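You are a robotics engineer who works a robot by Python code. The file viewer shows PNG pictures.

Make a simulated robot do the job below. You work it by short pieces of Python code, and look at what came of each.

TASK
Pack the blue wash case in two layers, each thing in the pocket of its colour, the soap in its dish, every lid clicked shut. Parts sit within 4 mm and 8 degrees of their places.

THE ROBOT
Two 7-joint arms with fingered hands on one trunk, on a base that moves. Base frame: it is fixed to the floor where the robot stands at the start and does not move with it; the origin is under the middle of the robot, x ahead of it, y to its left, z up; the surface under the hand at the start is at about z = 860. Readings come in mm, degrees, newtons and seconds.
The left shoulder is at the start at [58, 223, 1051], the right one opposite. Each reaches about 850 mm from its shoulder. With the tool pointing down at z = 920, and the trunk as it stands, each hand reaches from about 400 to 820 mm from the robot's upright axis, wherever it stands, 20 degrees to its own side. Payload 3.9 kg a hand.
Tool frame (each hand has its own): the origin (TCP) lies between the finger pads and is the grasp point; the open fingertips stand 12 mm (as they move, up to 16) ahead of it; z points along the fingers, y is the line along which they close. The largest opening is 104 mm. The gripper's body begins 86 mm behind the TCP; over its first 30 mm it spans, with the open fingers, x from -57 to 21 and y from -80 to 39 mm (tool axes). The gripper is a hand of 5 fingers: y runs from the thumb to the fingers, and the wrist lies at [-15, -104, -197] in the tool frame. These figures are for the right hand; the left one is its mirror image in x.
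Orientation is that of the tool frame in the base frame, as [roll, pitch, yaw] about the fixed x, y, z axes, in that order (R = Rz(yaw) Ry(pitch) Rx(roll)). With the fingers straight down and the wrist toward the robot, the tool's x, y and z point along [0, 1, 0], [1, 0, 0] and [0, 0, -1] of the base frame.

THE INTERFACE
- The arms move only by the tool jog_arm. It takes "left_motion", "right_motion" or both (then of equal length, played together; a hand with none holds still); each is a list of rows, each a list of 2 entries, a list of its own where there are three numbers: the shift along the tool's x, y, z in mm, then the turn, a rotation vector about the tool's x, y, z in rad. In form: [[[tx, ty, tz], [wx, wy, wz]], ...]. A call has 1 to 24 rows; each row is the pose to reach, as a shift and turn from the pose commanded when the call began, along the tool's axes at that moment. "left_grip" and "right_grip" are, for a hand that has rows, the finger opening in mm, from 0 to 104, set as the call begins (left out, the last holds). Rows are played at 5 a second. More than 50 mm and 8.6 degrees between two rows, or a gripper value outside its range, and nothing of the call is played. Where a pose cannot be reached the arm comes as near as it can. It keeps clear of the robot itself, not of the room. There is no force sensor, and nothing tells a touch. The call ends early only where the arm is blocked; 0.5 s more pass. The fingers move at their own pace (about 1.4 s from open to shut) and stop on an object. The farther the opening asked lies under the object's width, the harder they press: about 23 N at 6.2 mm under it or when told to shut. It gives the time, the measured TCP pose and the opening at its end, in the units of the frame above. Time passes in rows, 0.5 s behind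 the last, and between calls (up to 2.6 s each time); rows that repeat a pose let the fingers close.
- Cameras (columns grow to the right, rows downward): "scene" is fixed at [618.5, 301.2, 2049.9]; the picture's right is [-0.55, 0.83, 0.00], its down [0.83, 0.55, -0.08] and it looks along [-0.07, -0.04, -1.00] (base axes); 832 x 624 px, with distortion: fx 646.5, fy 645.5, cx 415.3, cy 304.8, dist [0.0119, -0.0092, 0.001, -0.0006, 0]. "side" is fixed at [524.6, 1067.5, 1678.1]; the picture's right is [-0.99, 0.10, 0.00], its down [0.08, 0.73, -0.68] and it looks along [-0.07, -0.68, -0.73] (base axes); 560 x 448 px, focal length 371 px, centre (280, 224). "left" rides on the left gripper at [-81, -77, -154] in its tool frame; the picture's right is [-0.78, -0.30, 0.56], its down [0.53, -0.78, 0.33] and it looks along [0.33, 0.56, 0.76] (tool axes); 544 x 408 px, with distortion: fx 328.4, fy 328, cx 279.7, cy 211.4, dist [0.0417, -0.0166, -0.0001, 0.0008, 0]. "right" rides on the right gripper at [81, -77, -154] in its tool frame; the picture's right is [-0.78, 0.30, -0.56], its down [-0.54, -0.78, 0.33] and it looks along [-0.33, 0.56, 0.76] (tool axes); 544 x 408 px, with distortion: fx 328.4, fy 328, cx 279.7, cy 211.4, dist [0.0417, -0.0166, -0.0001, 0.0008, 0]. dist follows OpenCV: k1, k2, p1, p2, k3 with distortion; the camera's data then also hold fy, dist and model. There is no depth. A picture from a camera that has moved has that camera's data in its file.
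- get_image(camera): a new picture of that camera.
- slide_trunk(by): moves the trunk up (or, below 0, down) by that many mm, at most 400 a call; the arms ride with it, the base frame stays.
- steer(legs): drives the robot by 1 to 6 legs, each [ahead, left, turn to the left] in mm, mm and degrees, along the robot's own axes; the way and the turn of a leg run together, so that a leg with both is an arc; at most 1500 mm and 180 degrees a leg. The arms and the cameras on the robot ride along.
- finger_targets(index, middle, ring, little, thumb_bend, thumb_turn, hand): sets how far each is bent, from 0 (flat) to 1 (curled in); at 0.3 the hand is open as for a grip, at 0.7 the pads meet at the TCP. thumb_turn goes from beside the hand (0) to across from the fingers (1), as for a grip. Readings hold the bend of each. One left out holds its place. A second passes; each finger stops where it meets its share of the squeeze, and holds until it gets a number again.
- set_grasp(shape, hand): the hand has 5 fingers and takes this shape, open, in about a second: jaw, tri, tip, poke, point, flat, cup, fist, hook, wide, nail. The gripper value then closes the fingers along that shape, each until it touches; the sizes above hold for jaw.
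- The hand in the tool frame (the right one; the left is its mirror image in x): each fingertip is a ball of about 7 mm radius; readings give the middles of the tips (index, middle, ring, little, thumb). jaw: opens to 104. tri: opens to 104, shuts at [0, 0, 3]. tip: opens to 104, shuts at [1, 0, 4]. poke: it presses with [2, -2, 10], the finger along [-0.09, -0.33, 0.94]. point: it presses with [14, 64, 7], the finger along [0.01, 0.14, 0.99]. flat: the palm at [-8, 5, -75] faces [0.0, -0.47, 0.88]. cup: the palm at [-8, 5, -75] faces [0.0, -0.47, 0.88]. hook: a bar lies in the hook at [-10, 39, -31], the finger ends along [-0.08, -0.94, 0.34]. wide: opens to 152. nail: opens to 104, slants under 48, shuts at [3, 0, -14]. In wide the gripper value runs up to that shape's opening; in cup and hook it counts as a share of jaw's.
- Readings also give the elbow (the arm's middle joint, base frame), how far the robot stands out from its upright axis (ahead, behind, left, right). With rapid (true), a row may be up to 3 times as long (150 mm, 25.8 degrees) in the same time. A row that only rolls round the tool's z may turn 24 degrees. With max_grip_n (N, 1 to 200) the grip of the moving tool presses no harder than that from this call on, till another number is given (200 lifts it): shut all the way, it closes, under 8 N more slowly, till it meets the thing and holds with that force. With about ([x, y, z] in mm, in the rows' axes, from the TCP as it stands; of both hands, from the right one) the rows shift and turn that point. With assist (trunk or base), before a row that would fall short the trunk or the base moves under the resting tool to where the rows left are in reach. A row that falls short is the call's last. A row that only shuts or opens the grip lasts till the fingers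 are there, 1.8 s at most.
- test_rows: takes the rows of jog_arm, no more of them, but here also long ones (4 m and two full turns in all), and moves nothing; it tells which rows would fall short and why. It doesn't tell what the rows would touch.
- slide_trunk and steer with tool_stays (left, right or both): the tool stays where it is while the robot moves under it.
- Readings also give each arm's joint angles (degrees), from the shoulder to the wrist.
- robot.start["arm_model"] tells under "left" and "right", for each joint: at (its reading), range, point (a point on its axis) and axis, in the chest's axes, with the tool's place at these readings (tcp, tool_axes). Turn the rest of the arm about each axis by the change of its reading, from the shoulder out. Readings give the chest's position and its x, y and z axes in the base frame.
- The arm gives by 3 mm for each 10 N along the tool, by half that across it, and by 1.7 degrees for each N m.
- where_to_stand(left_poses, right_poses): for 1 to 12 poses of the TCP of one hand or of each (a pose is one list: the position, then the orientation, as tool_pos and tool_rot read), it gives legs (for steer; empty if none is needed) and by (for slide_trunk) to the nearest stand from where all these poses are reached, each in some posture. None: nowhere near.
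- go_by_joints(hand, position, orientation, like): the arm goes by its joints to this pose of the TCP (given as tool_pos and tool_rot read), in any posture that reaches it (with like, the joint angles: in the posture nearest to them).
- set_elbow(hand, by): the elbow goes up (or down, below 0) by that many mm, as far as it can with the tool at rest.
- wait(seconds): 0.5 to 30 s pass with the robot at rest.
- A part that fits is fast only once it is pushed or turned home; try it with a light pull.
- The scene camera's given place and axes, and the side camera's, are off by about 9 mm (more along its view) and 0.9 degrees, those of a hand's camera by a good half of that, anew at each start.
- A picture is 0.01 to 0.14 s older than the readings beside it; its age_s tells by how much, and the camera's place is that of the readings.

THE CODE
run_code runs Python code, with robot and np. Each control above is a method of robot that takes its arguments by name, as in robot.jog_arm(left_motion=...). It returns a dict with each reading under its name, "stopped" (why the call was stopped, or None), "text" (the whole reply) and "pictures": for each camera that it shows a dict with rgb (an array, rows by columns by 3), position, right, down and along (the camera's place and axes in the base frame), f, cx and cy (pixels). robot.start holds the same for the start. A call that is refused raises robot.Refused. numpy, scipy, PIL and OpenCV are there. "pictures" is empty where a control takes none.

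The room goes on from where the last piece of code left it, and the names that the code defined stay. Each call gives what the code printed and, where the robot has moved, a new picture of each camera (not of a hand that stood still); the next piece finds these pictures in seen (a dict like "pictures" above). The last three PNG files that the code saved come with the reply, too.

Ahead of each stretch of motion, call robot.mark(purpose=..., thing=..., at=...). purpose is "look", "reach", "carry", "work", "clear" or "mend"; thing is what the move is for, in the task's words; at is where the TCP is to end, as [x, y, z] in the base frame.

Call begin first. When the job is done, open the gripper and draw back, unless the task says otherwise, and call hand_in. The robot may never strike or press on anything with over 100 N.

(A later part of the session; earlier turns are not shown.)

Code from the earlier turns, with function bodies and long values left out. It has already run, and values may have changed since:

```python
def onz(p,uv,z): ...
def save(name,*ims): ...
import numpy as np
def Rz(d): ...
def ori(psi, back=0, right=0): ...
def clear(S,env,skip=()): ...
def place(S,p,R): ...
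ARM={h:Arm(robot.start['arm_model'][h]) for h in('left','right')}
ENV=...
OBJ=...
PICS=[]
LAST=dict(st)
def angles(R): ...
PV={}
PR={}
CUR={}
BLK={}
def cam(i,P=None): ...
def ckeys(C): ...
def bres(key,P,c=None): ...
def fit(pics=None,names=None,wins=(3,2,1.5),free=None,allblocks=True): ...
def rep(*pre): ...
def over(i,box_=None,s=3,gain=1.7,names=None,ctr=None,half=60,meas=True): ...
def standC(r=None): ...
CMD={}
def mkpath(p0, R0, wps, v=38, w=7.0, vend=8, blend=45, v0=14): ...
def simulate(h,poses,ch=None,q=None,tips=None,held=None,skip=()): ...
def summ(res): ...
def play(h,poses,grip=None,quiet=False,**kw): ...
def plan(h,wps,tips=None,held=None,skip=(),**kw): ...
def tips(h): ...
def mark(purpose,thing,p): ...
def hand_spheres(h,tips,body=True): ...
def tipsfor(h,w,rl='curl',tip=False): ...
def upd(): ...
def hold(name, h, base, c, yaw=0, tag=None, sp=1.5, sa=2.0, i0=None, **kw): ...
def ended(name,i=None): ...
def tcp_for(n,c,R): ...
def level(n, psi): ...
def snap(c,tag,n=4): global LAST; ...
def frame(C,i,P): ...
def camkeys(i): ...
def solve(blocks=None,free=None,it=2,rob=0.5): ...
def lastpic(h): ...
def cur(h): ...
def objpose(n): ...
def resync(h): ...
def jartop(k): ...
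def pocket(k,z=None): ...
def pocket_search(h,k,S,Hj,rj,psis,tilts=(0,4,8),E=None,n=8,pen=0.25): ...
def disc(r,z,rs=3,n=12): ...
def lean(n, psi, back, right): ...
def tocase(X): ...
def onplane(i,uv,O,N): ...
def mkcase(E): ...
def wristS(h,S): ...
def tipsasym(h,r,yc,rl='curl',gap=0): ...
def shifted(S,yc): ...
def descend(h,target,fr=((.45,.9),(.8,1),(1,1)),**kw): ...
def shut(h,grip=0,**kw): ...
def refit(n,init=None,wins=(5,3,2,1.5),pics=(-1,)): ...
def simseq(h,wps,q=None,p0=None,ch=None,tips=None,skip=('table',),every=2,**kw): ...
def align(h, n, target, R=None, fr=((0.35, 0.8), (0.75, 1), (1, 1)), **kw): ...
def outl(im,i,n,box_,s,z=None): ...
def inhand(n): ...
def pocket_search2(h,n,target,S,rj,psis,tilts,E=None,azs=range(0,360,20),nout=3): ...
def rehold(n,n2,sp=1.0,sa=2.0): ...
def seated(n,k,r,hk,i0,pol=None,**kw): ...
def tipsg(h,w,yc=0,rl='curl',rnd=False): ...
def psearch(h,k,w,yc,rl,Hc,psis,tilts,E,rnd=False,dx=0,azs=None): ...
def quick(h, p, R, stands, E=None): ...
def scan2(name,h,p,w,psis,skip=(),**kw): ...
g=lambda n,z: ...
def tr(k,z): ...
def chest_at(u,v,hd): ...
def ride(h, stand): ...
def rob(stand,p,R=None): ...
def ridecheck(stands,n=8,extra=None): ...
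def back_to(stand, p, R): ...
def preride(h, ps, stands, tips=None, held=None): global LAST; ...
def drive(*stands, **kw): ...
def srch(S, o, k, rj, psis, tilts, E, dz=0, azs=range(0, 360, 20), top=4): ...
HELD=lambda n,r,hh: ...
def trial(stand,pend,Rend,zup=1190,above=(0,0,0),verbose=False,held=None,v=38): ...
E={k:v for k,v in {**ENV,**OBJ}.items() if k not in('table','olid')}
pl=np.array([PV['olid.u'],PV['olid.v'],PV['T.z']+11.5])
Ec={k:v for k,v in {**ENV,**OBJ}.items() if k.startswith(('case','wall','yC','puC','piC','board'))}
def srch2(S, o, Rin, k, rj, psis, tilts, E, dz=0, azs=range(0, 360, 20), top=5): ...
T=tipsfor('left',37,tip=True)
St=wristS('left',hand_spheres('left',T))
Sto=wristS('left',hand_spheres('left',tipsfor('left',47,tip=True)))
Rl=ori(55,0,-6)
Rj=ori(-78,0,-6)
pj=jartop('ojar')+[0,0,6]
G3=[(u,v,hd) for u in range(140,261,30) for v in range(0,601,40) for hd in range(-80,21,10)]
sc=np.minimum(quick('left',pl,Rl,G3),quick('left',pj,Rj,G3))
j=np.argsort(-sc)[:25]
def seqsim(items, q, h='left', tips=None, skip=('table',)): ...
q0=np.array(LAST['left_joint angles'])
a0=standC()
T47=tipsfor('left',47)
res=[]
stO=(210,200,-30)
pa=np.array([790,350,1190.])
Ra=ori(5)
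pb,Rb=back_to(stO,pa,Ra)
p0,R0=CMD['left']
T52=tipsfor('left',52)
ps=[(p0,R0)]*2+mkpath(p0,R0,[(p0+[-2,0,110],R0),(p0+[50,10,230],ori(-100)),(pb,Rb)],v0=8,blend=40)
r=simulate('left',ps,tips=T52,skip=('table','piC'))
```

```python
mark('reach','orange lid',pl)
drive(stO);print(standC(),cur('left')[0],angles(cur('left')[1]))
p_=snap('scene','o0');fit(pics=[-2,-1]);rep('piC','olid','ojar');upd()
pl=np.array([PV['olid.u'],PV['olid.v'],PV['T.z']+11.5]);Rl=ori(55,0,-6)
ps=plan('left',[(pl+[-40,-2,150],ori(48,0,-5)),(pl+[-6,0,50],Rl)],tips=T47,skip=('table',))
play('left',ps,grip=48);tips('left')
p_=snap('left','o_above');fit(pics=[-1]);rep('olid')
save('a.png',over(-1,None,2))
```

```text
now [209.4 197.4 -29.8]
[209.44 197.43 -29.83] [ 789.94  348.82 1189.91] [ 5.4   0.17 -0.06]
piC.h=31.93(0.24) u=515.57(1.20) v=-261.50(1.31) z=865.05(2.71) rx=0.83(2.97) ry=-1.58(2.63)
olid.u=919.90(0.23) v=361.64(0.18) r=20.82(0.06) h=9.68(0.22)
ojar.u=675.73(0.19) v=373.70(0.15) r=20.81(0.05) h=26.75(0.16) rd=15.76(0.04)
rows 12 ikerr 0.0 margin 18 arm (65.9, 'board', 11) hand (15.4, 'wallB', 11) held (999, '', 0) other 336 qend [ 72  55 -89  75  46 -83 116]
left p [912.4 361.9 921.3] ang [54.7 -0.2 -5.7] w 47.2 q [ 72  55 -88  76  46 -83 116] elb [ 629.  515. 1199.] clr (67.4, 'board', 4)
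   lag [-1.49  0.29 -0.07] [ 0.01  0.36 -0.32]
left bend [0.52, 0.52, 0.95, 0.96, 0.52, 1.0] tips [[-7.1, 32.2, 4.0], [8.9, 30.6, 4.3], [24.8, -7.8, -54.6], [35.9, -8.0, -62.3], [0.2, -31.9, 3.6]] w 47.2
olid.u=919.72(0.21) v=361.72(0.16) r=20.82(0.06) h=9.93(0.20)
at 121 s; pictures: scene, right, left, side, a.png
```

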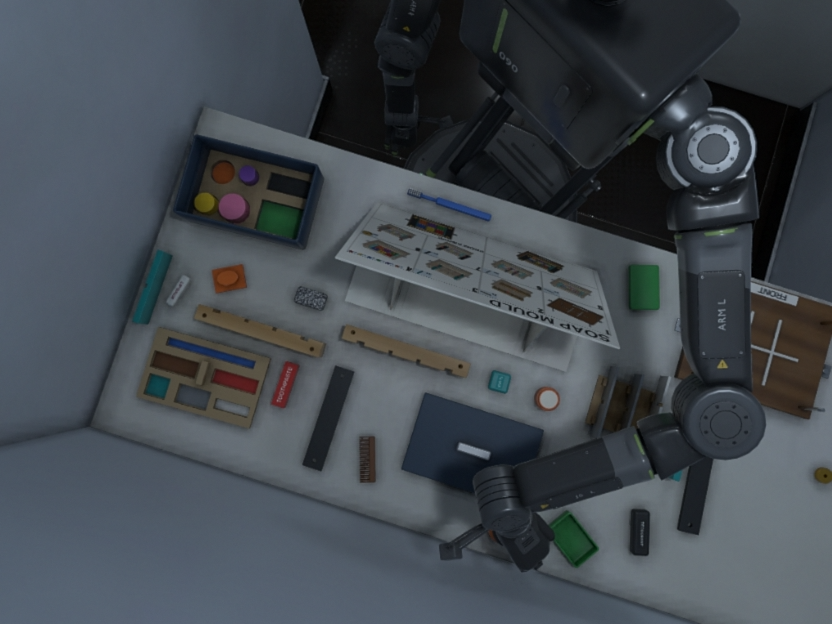

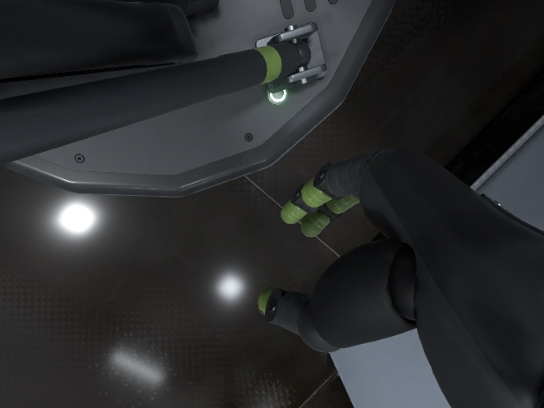

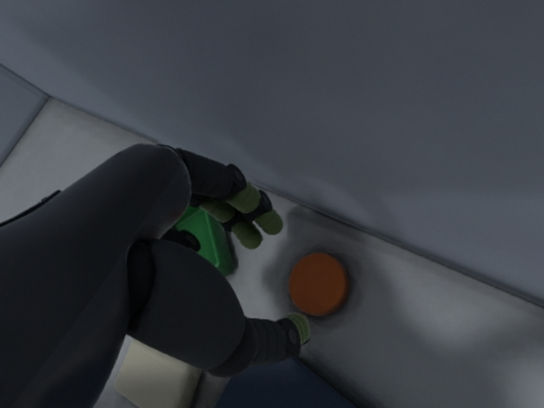

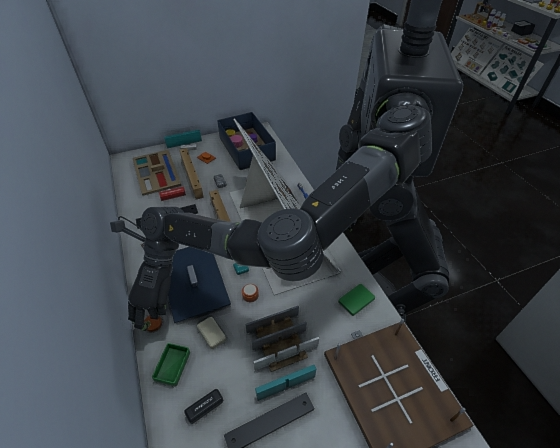

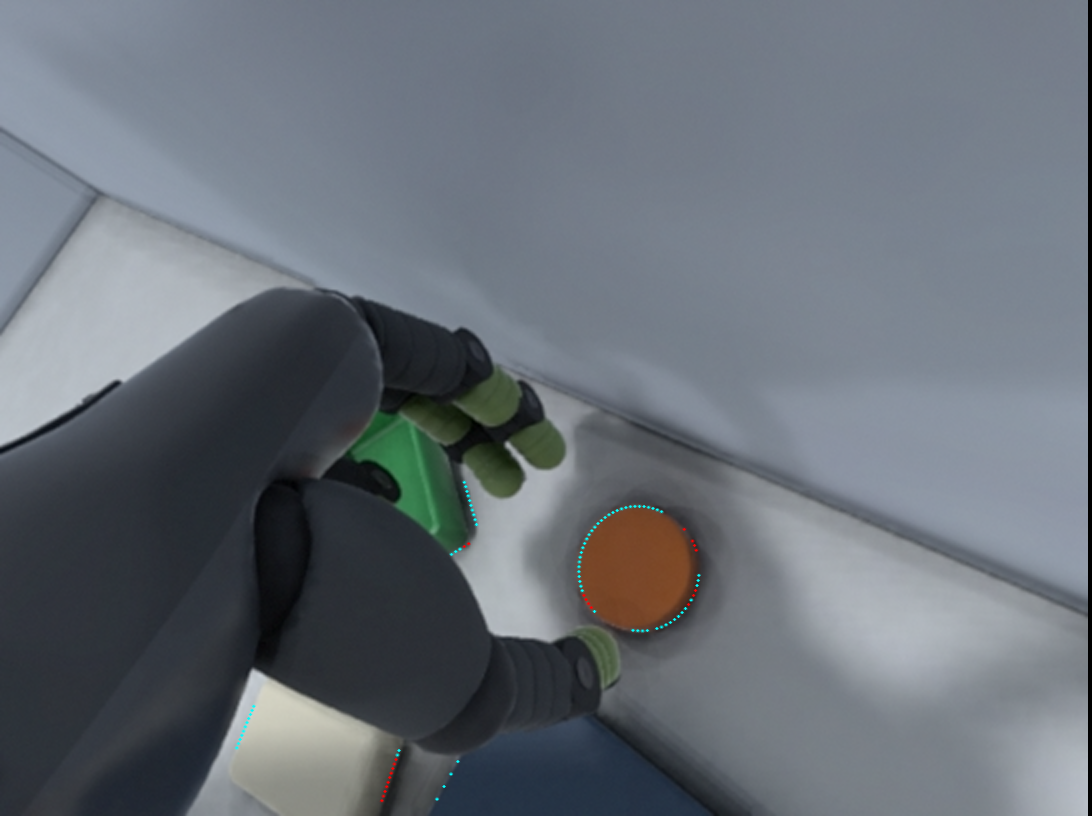

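```python
c_=cam(-1);print([onz(c_,q,PV['T.z']).round(1) for q in([373,235],[500,288],[272,192])] if 1 else '')
R=cur('left')[1];T=np.array(LAST['left_fingertips']);low=max((R@T[j])[2]*-1 for j in(0,1,4));print(low)
tg=np.array([PV['olid.u'],PV['olid.v'],0])-R@[0.3,-0.2,4];tg[2]=PV['T.z']+7.0+low;print(tg,clear(place(wristS('left',hand_spheres('left',T)),tg,R),{**ENV,**OBJ},('table','olid')))
descend('left',tg,fr=((.35,.7),(.68,.95),(.9,1),(1,1)))
p_=snap('left','o_at');fit(pics=[-1]);rep('olid');p,R=cur('left');print(p,tg,R.T@(np.array([PV['olid.u'],PV['olid.v'],PV['T.z']+7])-p));tips('left')
save('a.png',over(-1,(200,180,380,360),5))
```

```text
[array([[967.5, 345. , 859.9]]), array([[967.6, 268.1, 859.9]]), array([[967.9, 444.4, 859.9]])]
5.272402831199591
[919.77 361.95 872.19] (9.2, 'wallB', 4)
d [  6.54  -0.79 -50.26]
left p [919.2 362.2 872.8] ang [54.8 -0.1 -5.7] w 47.2 q [ 67  51 -88  69  44 -78 117] elb [ 630.  495. 1176.] clr (47.1, 'board', 4)
   lag [-1.21  1.31  1.68] [ 0.09  0.3  -0.21]
olid.u=919.74(0.19) v=361.79(0.15) r=20.81(0.05) h=10.18(0.18)
[920.26 362.65 873.75] [919.77 361.95 872.19] [ 0.59 -0.99  6.81]
left bend [0.52, 0.52, 0.95, 0.96, 0.52, 1.0] tips [[-7.1, 32.2, 4.0], [9.2, 29.5, 4.6], [24.8, -7.8, -54.6], [35.9, -8.0, -62.3], [0.2, -31.9, 3.6]] w 47.2
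at 122 s; pictures: scene, left, side, a.png
```

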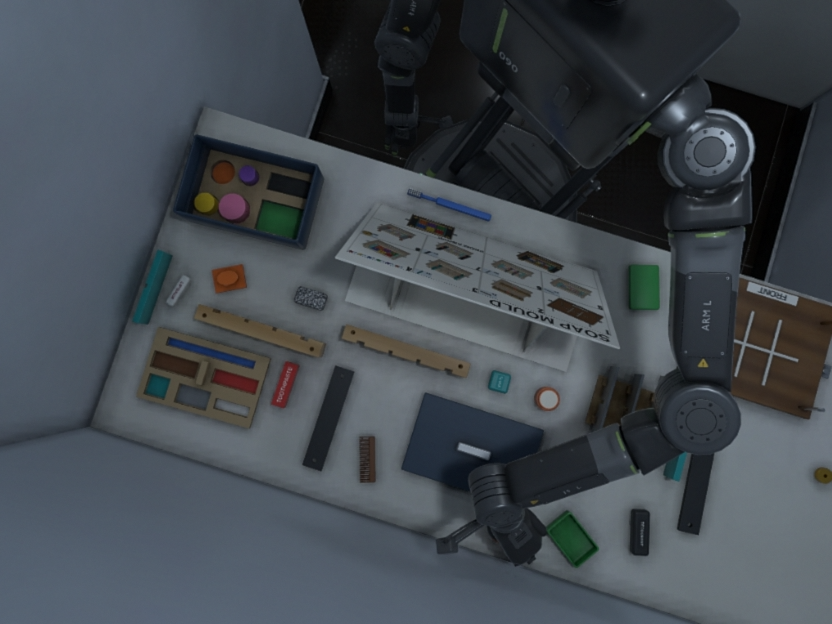

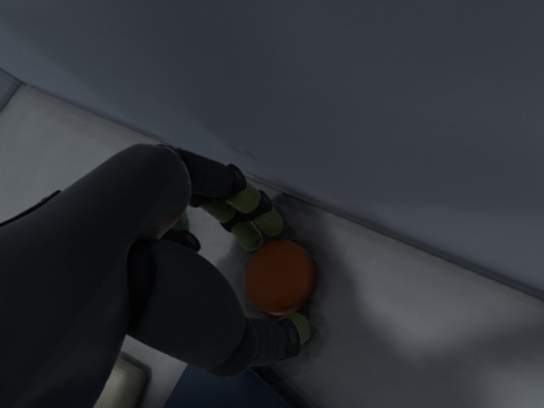

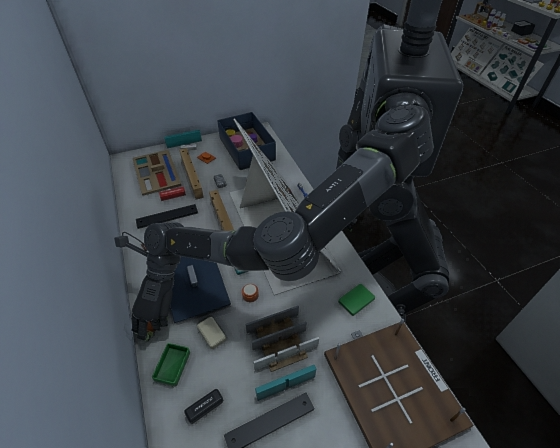

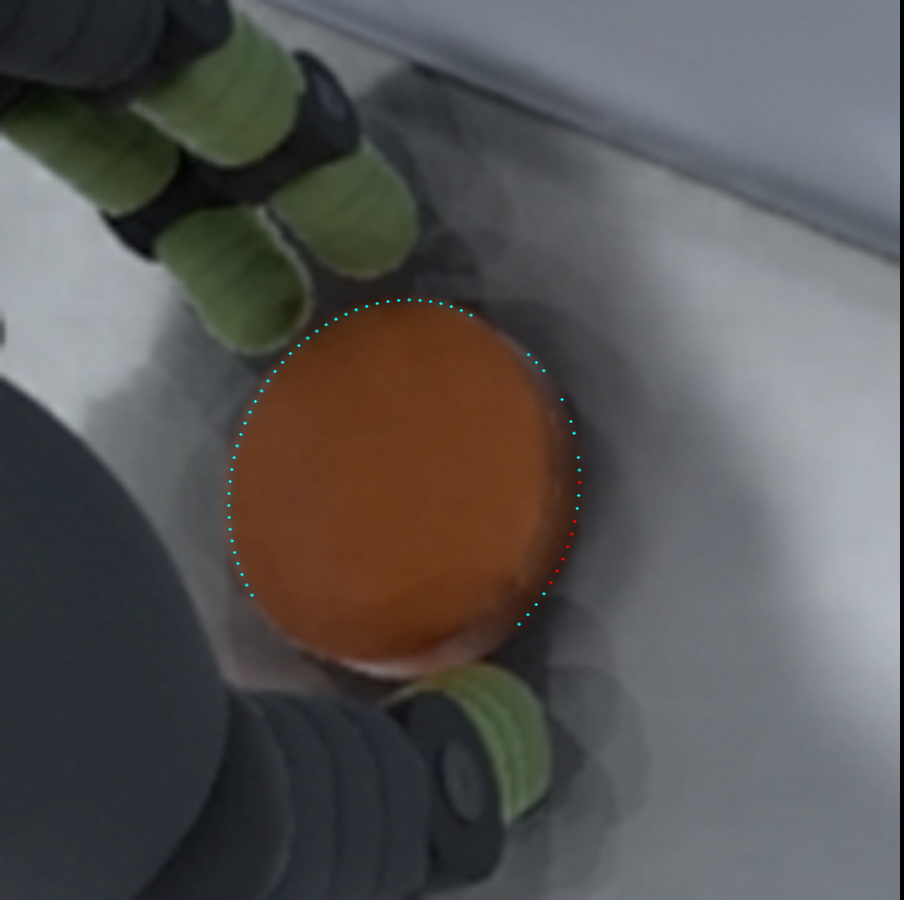

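```python
p0,R0=CMD['left'];R1=ori(55,1.0,-4.7);p1=p0+[-0.3,-0.5,-0.2]
print(clear(place(wristS('left',hand_spheres('left',T)),cur('left')[0],R1),{**ENV,**OBJ},('table','olid')))
play('left',[(p1,R1)]*6,grip=0);tips('left')
p_=snap('left','o_grip');ended('olid',len(PICS)-1);fit(pics=[-1])
hold('olid','left',CUR['olid'],[PV['olid.u'],PV['olid.v'],PV['T.z']]);OBJ.pop('olid');refit('olidH')
def tipcheck(n,h='left'):
    o,Ro=inhand(n);T=np.array(LAST[h+'_fingertips'])
    print([(np.hypot(*(Ro.T@(T[j]-o))[:2]).round(2),(Ro.T@(T[j]-o)).round(1).tolist()) for j in(0,1,4)])
tipcheck('olidH');print(objpose('olidH')[0],objpose('olidH')[1][:,2])
save('a.png',over(-1,(200,180,380,360),5,gain=2.2))
```

```text
(8.9, 'wallB', 4)
left p [917.7 359.8 871.7] ang [55.1  0.6 -4.7] w 30.3 q [ 68  50 -89  68  44 -79 117] elb [ 633.  491. 1173.] clr (44.0, 'board', 4)
   lag [-2.42 -0.56  0.78] [-0.33  0.23  0.07]
left bend [0.57, 0.58, 0.99, 1.0, 0.58, 1.0] tips [[-9.6, 23.5, 4.5], [8.8, 22.9, 3.6], [24.5, -6.5, -61.7], [35.8, -6.9, -67.2], [0.8, -25.7, 2.7]] w 30.3
olidH.x=0.84(0.34) y=-1.24(0.34) z=12.95(0.57) rz=-0.00(2.00) rx=1.36(0.88) ry=0.77(1.16)
[(np.float64(26.49), [21.9, 14.9, 9.5]), (np.float64(25.72), [6.5, 24.9, 8.5]), (np.float64(24.49), [-14.8, -19.5, 10.2])]
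[918.01 360.42 859.85] [ 0.01 -0.02  1.  ]
at 124 s; pictures: scene, left, side, a.png
```

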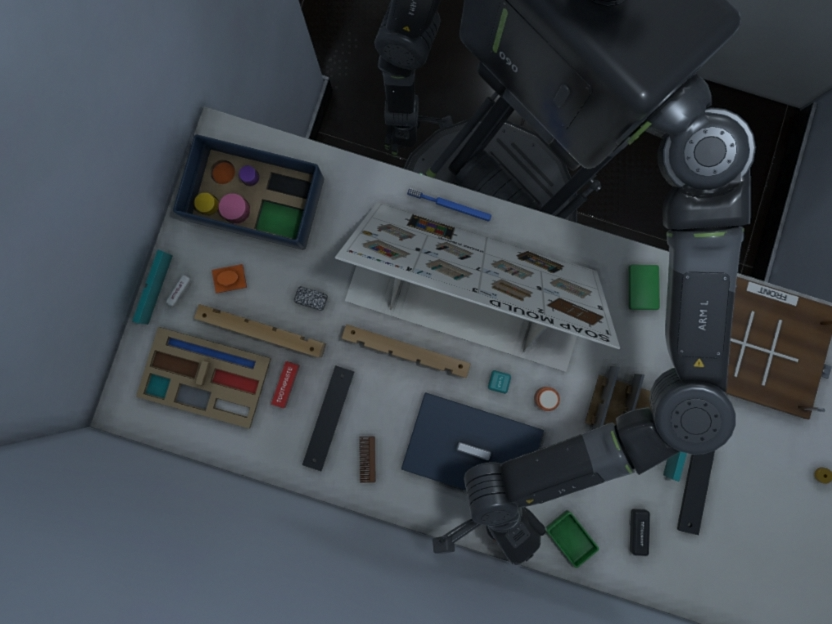

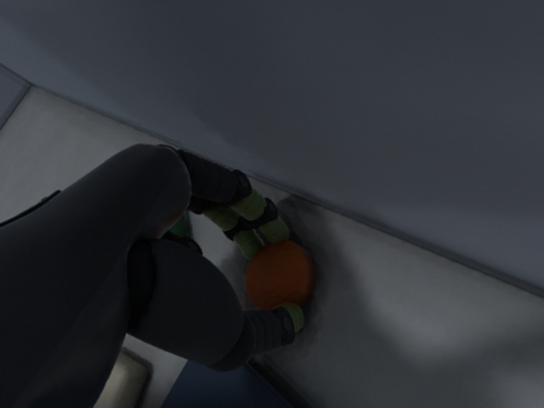

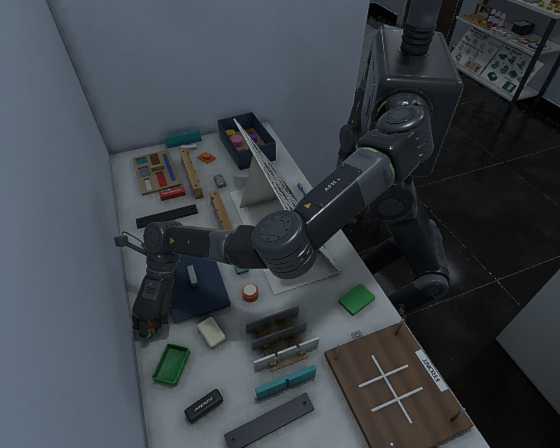

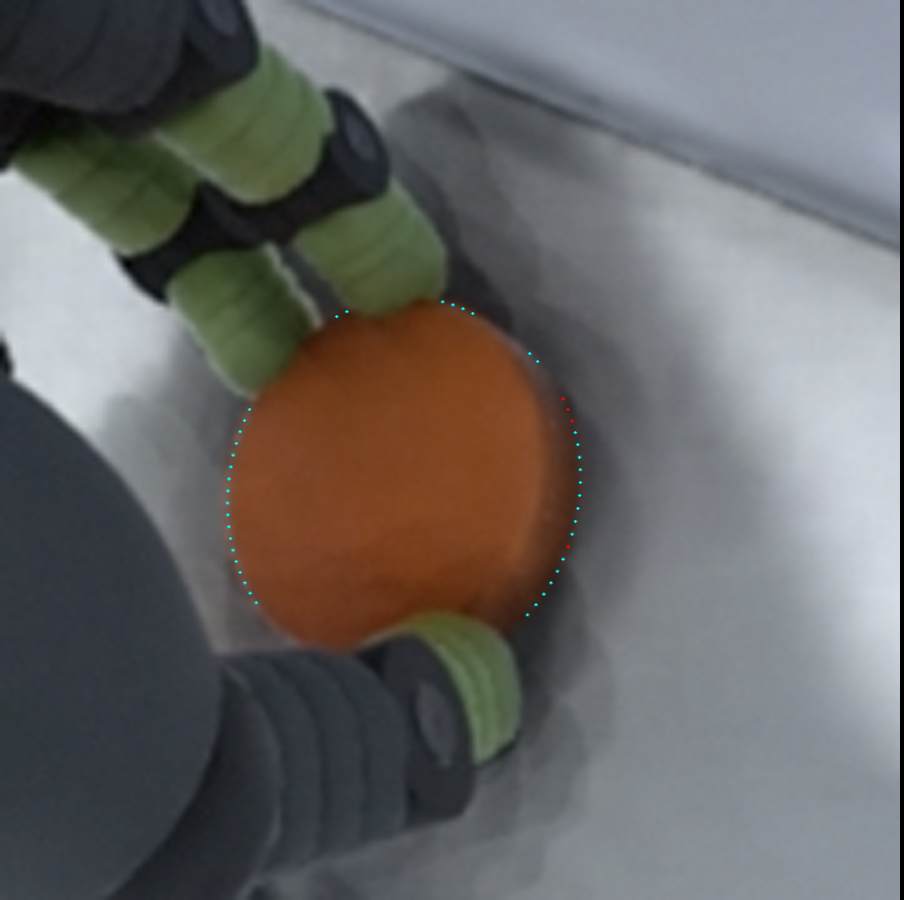

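```python
Rj=level('olidH',-82);pj=tcp_for('olidH',jartop('ojar'),Rj);p0,R0=CMD['left'];hl=place(disc(21,6),*inhand('olidH'))
ps=plan('left',[(p0+[-18,0,55],R0),(np.array([790,385,965.]),ori(-15,0,-4)),(pj+[8,0,62],Rj),(pj+[0,0,14],Rj)],held=hl,skip=('table','ojar'),v0=8,blend=35,w=7.8)
print([ (x['hand'][:2],x['arm'][0]) for x in simulate('left',ps,skip=('table','ojar'))])
```

```text
rows 24 ikerr 0.0 margin 30 arm (44.9, 'board', 0) hand (12.6, 'wallB', 0) held (24.3, 'clid', 0) other 336 qend [ 68  91 -98 107 121 -39 -59]
[((12.6, 'wallB'), 44.9), ((19.2, 'wallB'), 54.8), ((29.3, 'wallB'), 69.7), ((38.5, 'wallB'), 85.2), ((47.9, 'wallB'), 89.7), ((57.9, 'wallB'), 86.4), ((63.0, 'clid'), 82.6), ((67.3, 'clid'), 79.4), ((68.7, 'soap'), 78.0), ((68.8, 'soap'), 77.2), ((71.2, 'soap'), 76.5), ((75.1, 'soap'), 78.6), ((73.9, 'board'), 82.7), ((58.7, 'board'), 86.5), ((45.5, 'board'), 87.3), ((34.3, 'board'), 87.5), ((25.1, 'board'), 89.0), ((20.0, 'board'), 91.3), ((20.8, 'board'), 93.7), ((25.7, 'board'), 95.7), ((29.8, 'board'), 94.2), ((31.9, 'board'), 89.1), ((34.6, 'board'), 87.3), ((36.3, 'board'), 87.1)]
at 124 s; pictures: none, as the robot has not moved
```

```python
ps=plan('left',[(p0+[-18,0,55],R0),(np.array([800,385,965.]),ori(-18,0,-4)),(pj+[22,0,58],Rj),(pj+[0,0,14],Rj)],held=hl,skip=('table','ojar'),v0=8,blend=35,w=7.8)
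print(min(x['hand'][0] for x in simulate('left',ps,skip=('table','ojar','wallB'))))
mark('carry','orange lid onto orange jar',pj)
play('left',ps)
p_=snap('left','o_above');ended('ojar_d',len(PICS)-1)
fit(pics=[-1]);rep('olidH','ojar');tipcheck('olidH')
c,Ro=objpose('olidH');print(c-jartop('ojar'),Ro[:,2])
save('a.png',over(-1,(220,210,380,350),6))
```

```text
rows 24 ikerr 0.0 margin 30 arm (44.9, 'board', 0) hand (12.6, 'wallB', 0) held (24.3, 'clid', 0) other 336 qend [ 68  91 -98 107 121 -39 -59]
22.7
left p [673.8 372.7 913.3] ang [-82.    0.4  -6.3] w 27.2 q [ 62  91 -92 107 122 -39 -59] elb [ 504.  666. 1252.] clr (86.5, 'board', 41)
   lag [-2.56  0.   -0.39] [-0.38  0.26  0.04]
olidH.x=0.08(0.33) y=-1.67(0.35) z=12.01(0.56) rz=-0.36(1.97) rx=0.20(0.83) ry=3.27(1.20)
ojar.u=675.74(0.15) v=373.77(0.13) r=20.81(0.05) h=26.81(0.16) rd=15.76(0.04)
[(np.float64(23.0), [18.8, 13.3, 9.9]), (np.float64(25.95), [6.8, 25.1, 7.0]), (np.float64(21.96), [-12.9, -17.8, 9.6])]
[-1.56  0.43 15.77] [-0.02 -0.04  1.  ]
at 130 s; pictures: scene, left, side, a.png
```

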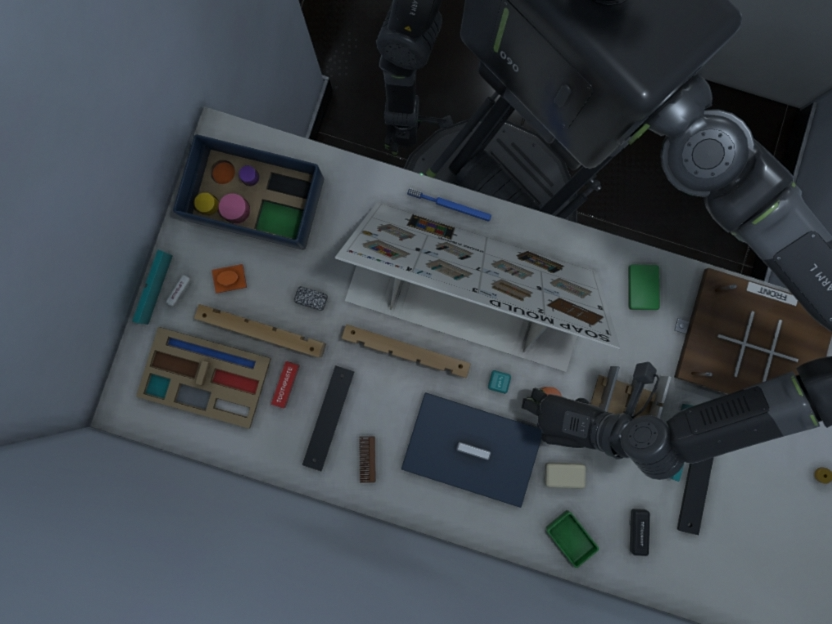

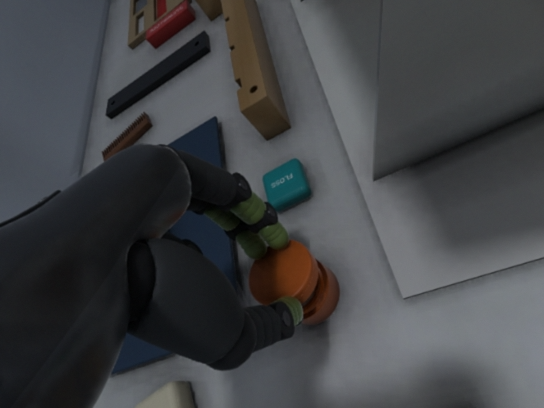

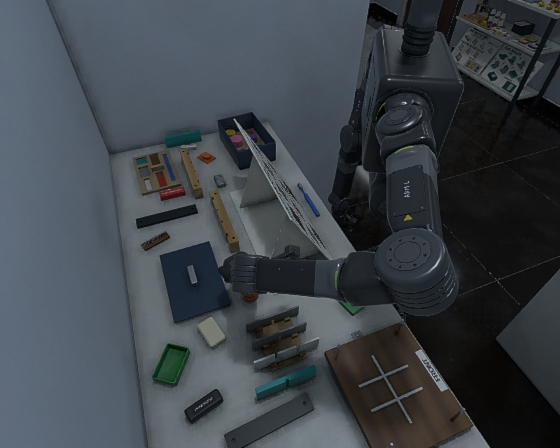

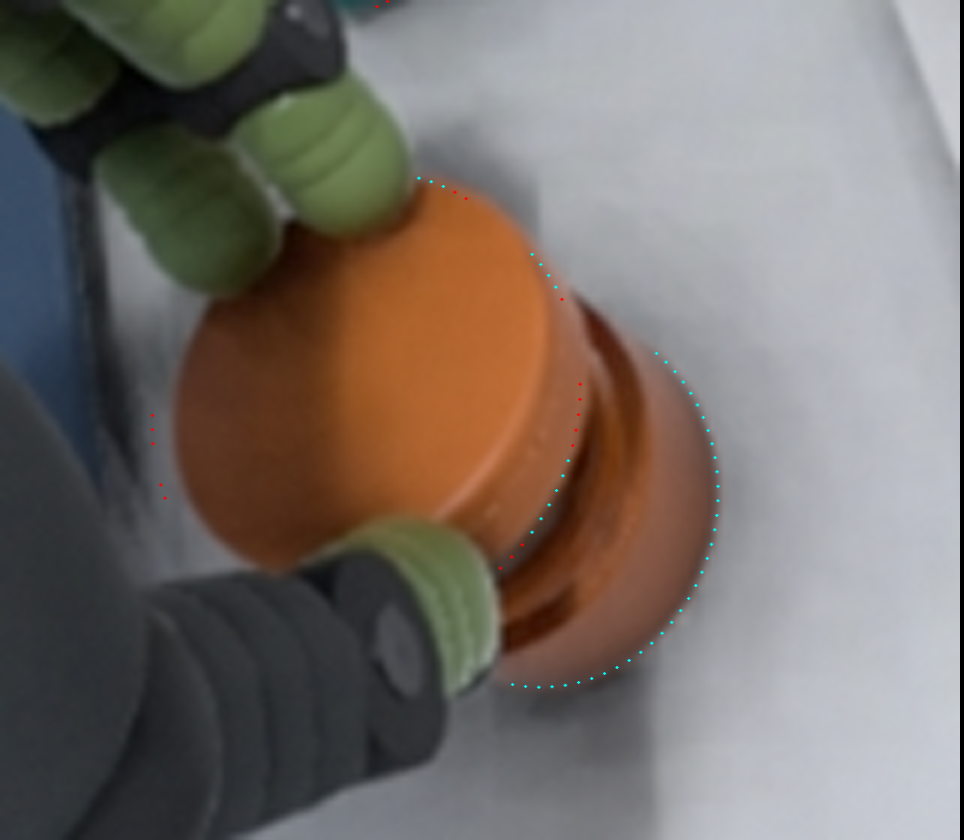

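```python
i=len(PICS)-1;BLK.pop((i,'olidH'),None);solve();rep('olidH')
rehold('olidH','olidH2',sp=2.5,sa=15);tips('left')
best=[]
for rx in(-20,-10,0,10,20):
    for ry in(-20,-10,0,10,20):
        for k in ckeys(CUR['olidH2']):
            if k.startswith('olidH2.'):PV[k]=PR[k][0]
        PV['olidH2.rx']=rx;PV['olidH2.ry']=ry;PV['olidH2.z']+=1.5
        fit(pics=[i],names=['olidH2'],wins=(5,3,2,1.5),free=lambda k:k.startswith('olidH2.'),allblocks=False)
        r=bres((i,'olidH2'),PV);best.append(((np.abs(r)<.4).sum(),len(r),[round(PV['olidH2.'+k],1) for k in('x','y','z','rx','ry')]))
best.sort(key=lambda b:-b[0]);print(best[:8])
for k,x in zip(('x','y','z','rx','ry'),best[0][2]):PV['olidH2.'+k]=x
CUR['olidH2']['pad']=0
fit(pics=[i],names=['olidH2'],wins=(2,1.5,1.5),free=lambda k:k.startswith('olidH2.'),allblocks=False);rep('olidH2');tipcheck('olidH2')
c,Ro=objpose('olidH2');print(c-jartop('ojar'),Ro[:,2])
save('a.png',over(-1,(230,220,350,340),8))
```

```text
olidH.x=0.72(0.37) y=-1.28(0.36) z=12.93(0.61) rz=0.01(2.00) rx=1.21(0.90) ry=0.81(1.20)
left bend [0.6, 0.57, 1.0, 1.0, 0.57, 1.0] tips [[-9.0, 20.3, 4.1], [7.8, 23.1, 5.0], [24.8, -4.5, -66.1], [36.4, -6.0, -71.2], [-0.7, -23.2, 1.5]] w 27.2
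[(np.int64(47), 51, [np.float64(0.9), np.float64(-0.2), np.float64(16.8), np.float64(-6.1), np.float64(8.6)]), (np.int64(47), 51, [np.float64(0.9), np.float64(-0.2), np.float64(16.8), np.float64(-6.1), np.float64(8.6)]), (np.int64(47), 51, [np.float64(0.9), np.float64(-0.2), np.float64(16.8), np.float64(-6.1), np.float64(8.6)]), (np.int64(47), 51, [np.float64(0.9), np.float64(-0.2), np.float64(16.8), np.float64(-6.1), np.float64(8.6)]), (np.int64(47), 51, [np.float64(0.9), np.float64(-0.2), np.float64(16.8), np.float64(-6.0), np.float64(8.6)]), (np.int64(47), 51, [np.float64(0.9), np.float64(-0.2), np.float64(16.8), np.float64(-6.1), np.float64(8.6)]), (np.int64(47), 51, [np.float64(0.9), np.float64(-0.2), np.float64(16.8), np.float64(-6.1), np.float64(8.6)]), (np.int64(47), 51, [np.float64(0.9), np.float64(-0.2), np.float64(16.8), np.float64(-6.1), np.float64(8.6)])]
olidH2.x=0.92(0.33) y=-0.32(0.35) z=16.79(0.58) rx=-6.36(0.80) ry=9.19(1.15)
[(np.float64(19.2), [16.1, 10.4, 17.8]), (np.float64(22.86), [4.5, 22.4, 14.6]), (np.float64(25.34), [-15.0, -20.4, 10.9])]
[-1.01 -0.91 10.88] [-0.04 -0.18  0.98]
at 130 s; pictures: a.png
```

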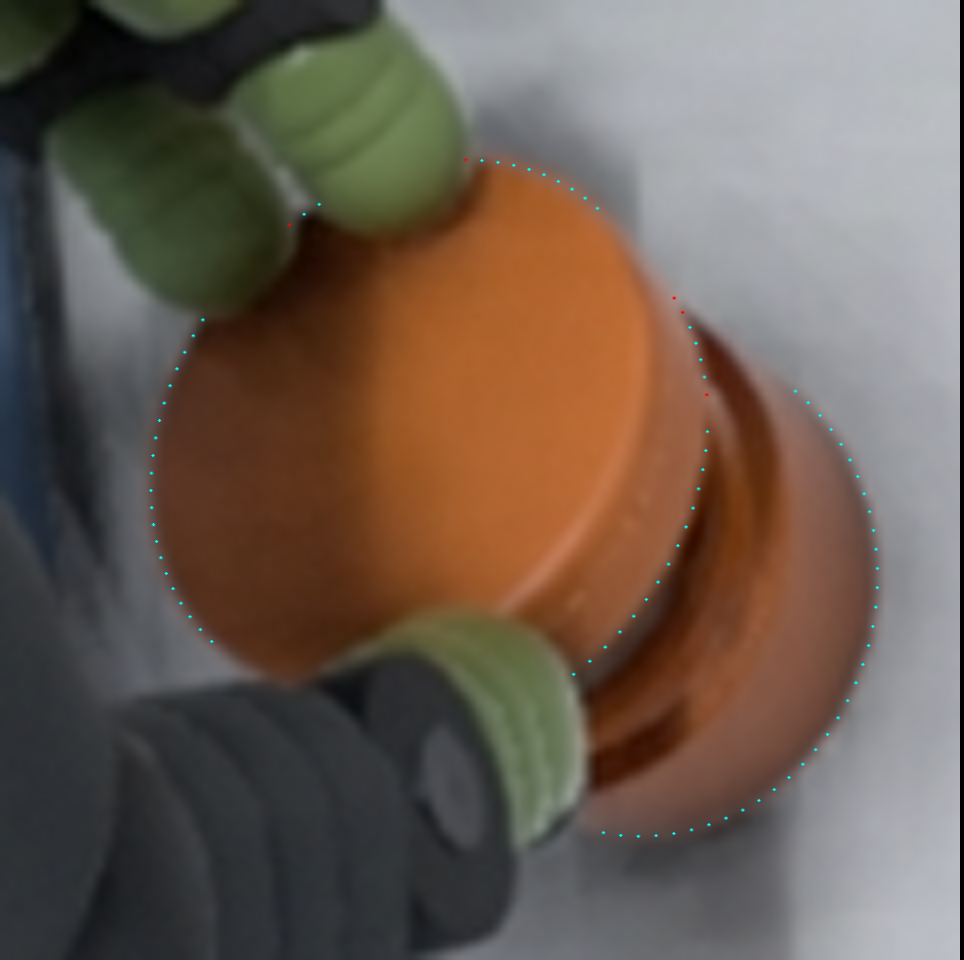

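```python
p_=snap('left','o_above2');i2=len(PICS)-1
print(np.abs(PICS[i2]['rgb'].astype(float)-PICS[i]['rgb'])[235:320,240:330].mean(),np.abs(PICS[i2]['rgb'].astype(float)-PICS[i]['rgb'])[100:200,400:500].mean())
fit(pics=[-1]);rep('olidH2','ojar');tipcheck('olidH2');c,Ro=objpose('olidH2');print(c-jartop('ojar'),Ro[:,2])
Rj=level('olidH2',-82);pj=tcp_for('olidH2',jartop('ojar'),Rj);print(angles(Rj),pj)
for z in(3,-8):print(simulate('left',[(pj+[0,0,z],Rj)],skip=('table','ojar'))[0])
save('a.png',over(-1,(230,220,350,340),8))
```

```text
0.49749455337690635 0.511725
olidH2.x=0.97(0.29) y=-0.31(0.31) z=16.84(0.51) rx=-6.25(0.63) ry=9.13(0.81)
ojar.u=675.74(0.15) v=373.73(0.13) r=20.81(0.04) h=26.83(0.16) rd=15.76(0.04)
[(np.float64(19.23), [16.2, 10.4, 17.8]), (np.float64(22.86), [4.5, 22.4, 14.6]), (np.float64(25.34), [-15.0, -20.4, 11.0])]
[-0.99 -0.96 10.84] [-0.04 -0.18  0.98]
[-82.92  10.66  -9.8 ] [677.25 376.75 903.36]
{'q': array([ 60.06,  90.52, -95.87,  99.46, 148.72, -39.82, -85.03]), 'e': np.float64(0.0012438260124761733), 'arm': (114.9, 'rack', 35), 'hand': (29.0, 'rack', 43), 'held': (999, '', 0), 'oth': np.float64(336.10118138216154), 'm': np.float64(15.282716725754)}
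{'q': array([ 59.28,  89.37, -96.78,  98.24, 150.4 , -39.03, -87.38]), 'e': np.float64(0.003252047886202944), 'arm': (103.7, 'rack', 35), 'hand': (24.2, 'rack', 42), 'held': (999, '', 0), 'oth': np.float64(336.10118142025016), 'm': np.float64(13.600703639203374)}
at 130 s; pictures: a.png
```

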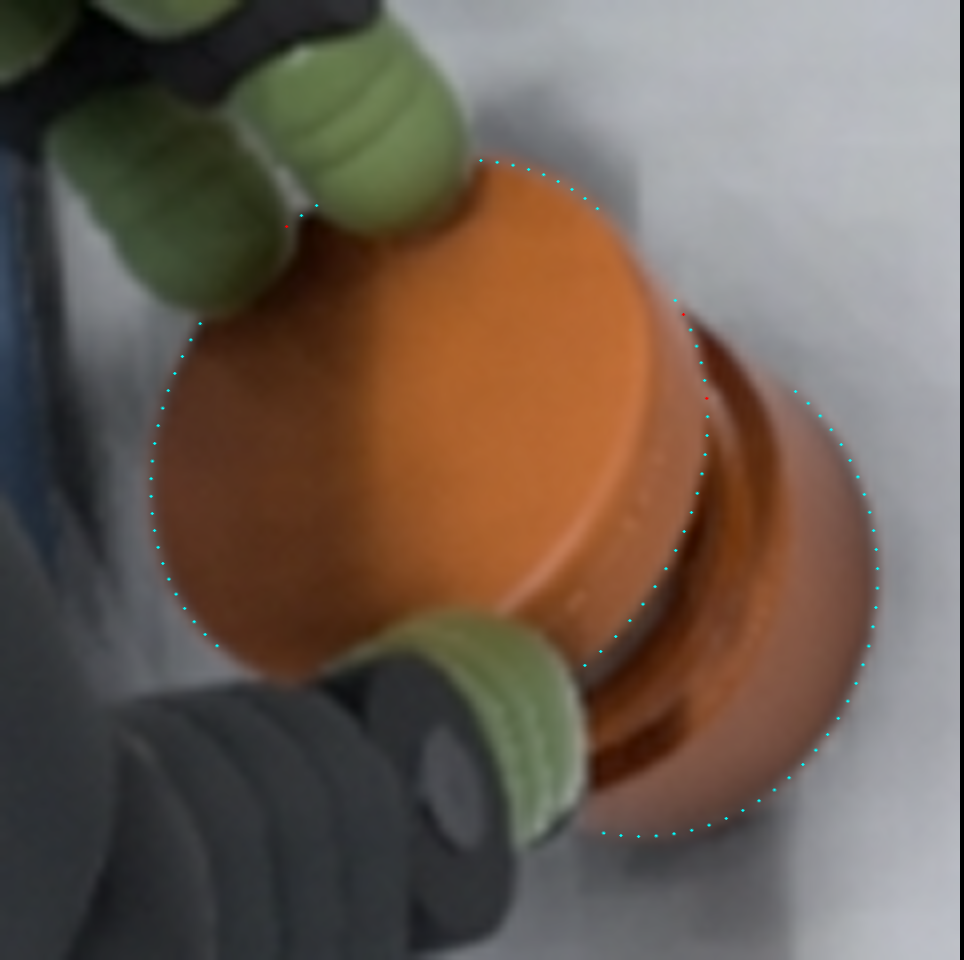

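```python
align('left','olidH2',jartop('ojar')+[0,0,2],Rj,fr=((.3,.55),(.7,1),(1,1)))
p_=snap('left','o_near');rehold('olidH2','olidH3',sp=1.5,sa=5);fit(pics=[-1],names=[n for n in CUR if 'H' not in n]);refit('olidH3',wins=(4,3,2,1.5));tipcheck('olidH3')
c,Ro=objpose('olidH3');print(c-jartop('ojar'),Ro[:,2])
save('a.png',over(-1,(230,220,360,345),7),over(-1,(230,220,360,345),7,names=[]))
```

```text
d [ 1.63  4.04 -9.16] [-10.53   2.21   0.52]
left p [676.8 377.4 906.2] ang [-83.2  10.4  -9.8] w 27.2 q [ 60  91 -95 100 148 -40 -84] elb [ 507.  666. 1252.] clr (122.5, 'board', 41)
   lag [-1.19  0.62  1.67] [-0.13  0.21 -0.31]
olidH3.x=0.96(0.30) y=-0.38(0.32) z=16.79(0.53) rx=-0.06(0.75) ry=-0.04(1.06)
[(np.float64(19.31), [16.2, 10.4, 17.7]), (np.float64(22.91), [4.6, 22.5, 14.5]), (np.float64(25.26), [-14.9, -20.4, 10.9])]
[0.16 0.43 2.56] [ 0.   -0.01  1.  ]
at 131 s; pictures: scene, left, side, a.png
```

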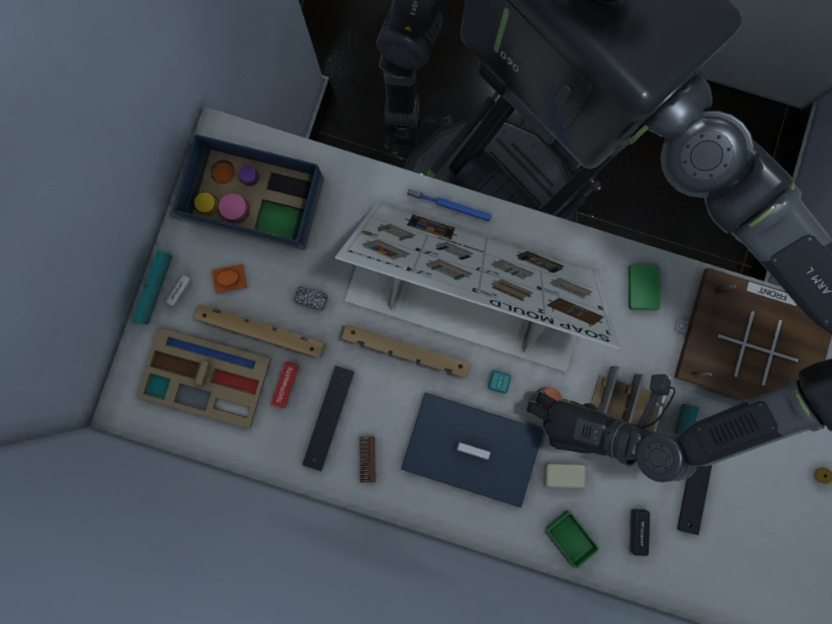

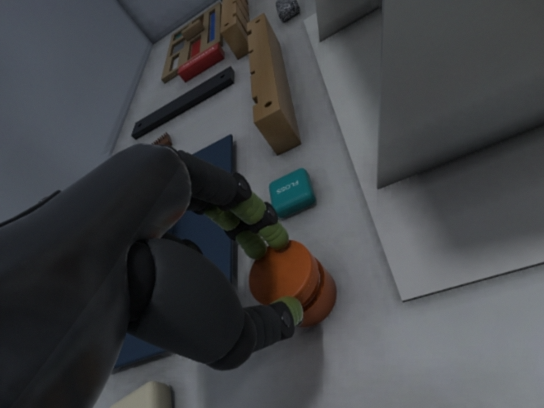

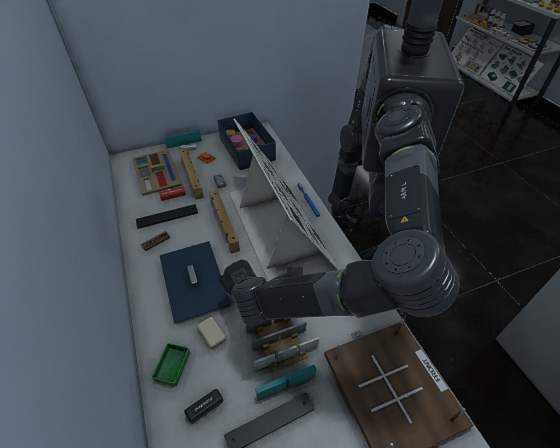

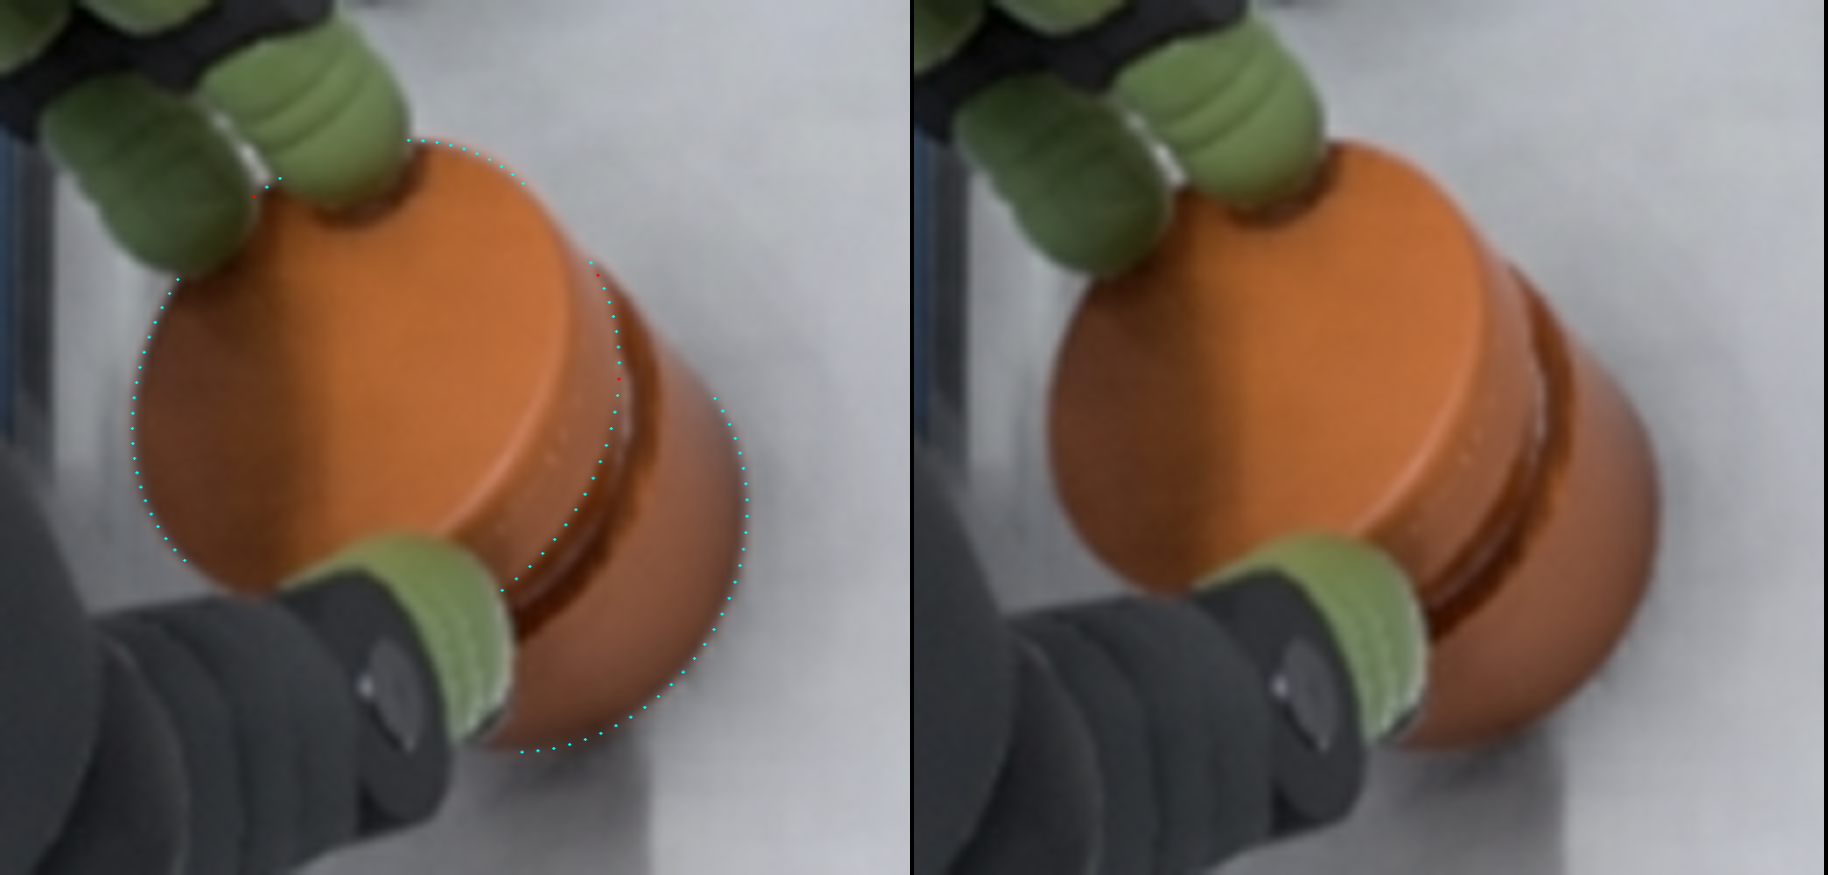

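```python
p0,R0=CMD['left'];p1=p0+[-0.1,-0.3,-1.5]
mark('work','press orange lid home',pj+[0,0,-5])
play('left',[(p1,R0)]+[(p1+[0,0,-z],R0) for z in(2.5,5.5,8.5,11,13.5,14.5,14.5)])
p_=snap('left','o_press');ended('olidH3',len(PICS)-1);fit(pics=[-1]);rep('ojar');tips('left')
print(cur('left')[0],CMD['left'][0],objpose('olidH3')[0])
save('a.png',over(-1,(230,220,360,345),7,names=[]))
```

```text
left p [677.5 376.8 895.6] ang [-83.1  11.   -9.8] w 27.9 q [ 59  90 -96  98 150 -39 -87] elb [ 511.  663. 1249.] clr (125.1, 'board', 41)
   lag [-0.43  0.31  7.07] [-0.72  0.14 -0.11]
ojar.u=675.70(0.14) v=373.66(0.12) r=20.77(0.04) h=26.88(0.16) rd=15.76(0.04)
left bend [0.6, 0.58, 1.0, 1.0, 0.57, 1.0] tips [[-9.0, 20.3, 4.1], [8.2, 23.1, 4.0], [24.8, -4.5, -66.1], [36.4, -6.0, -71.2], [-0.7, -23.2, 1.5]] w 27.9
[677.37 376.05 897.21] [677.93 376.44 888.53] [675.86 372.99 880.74]
at 133 s; pictures: scene, left, side, a.png
```

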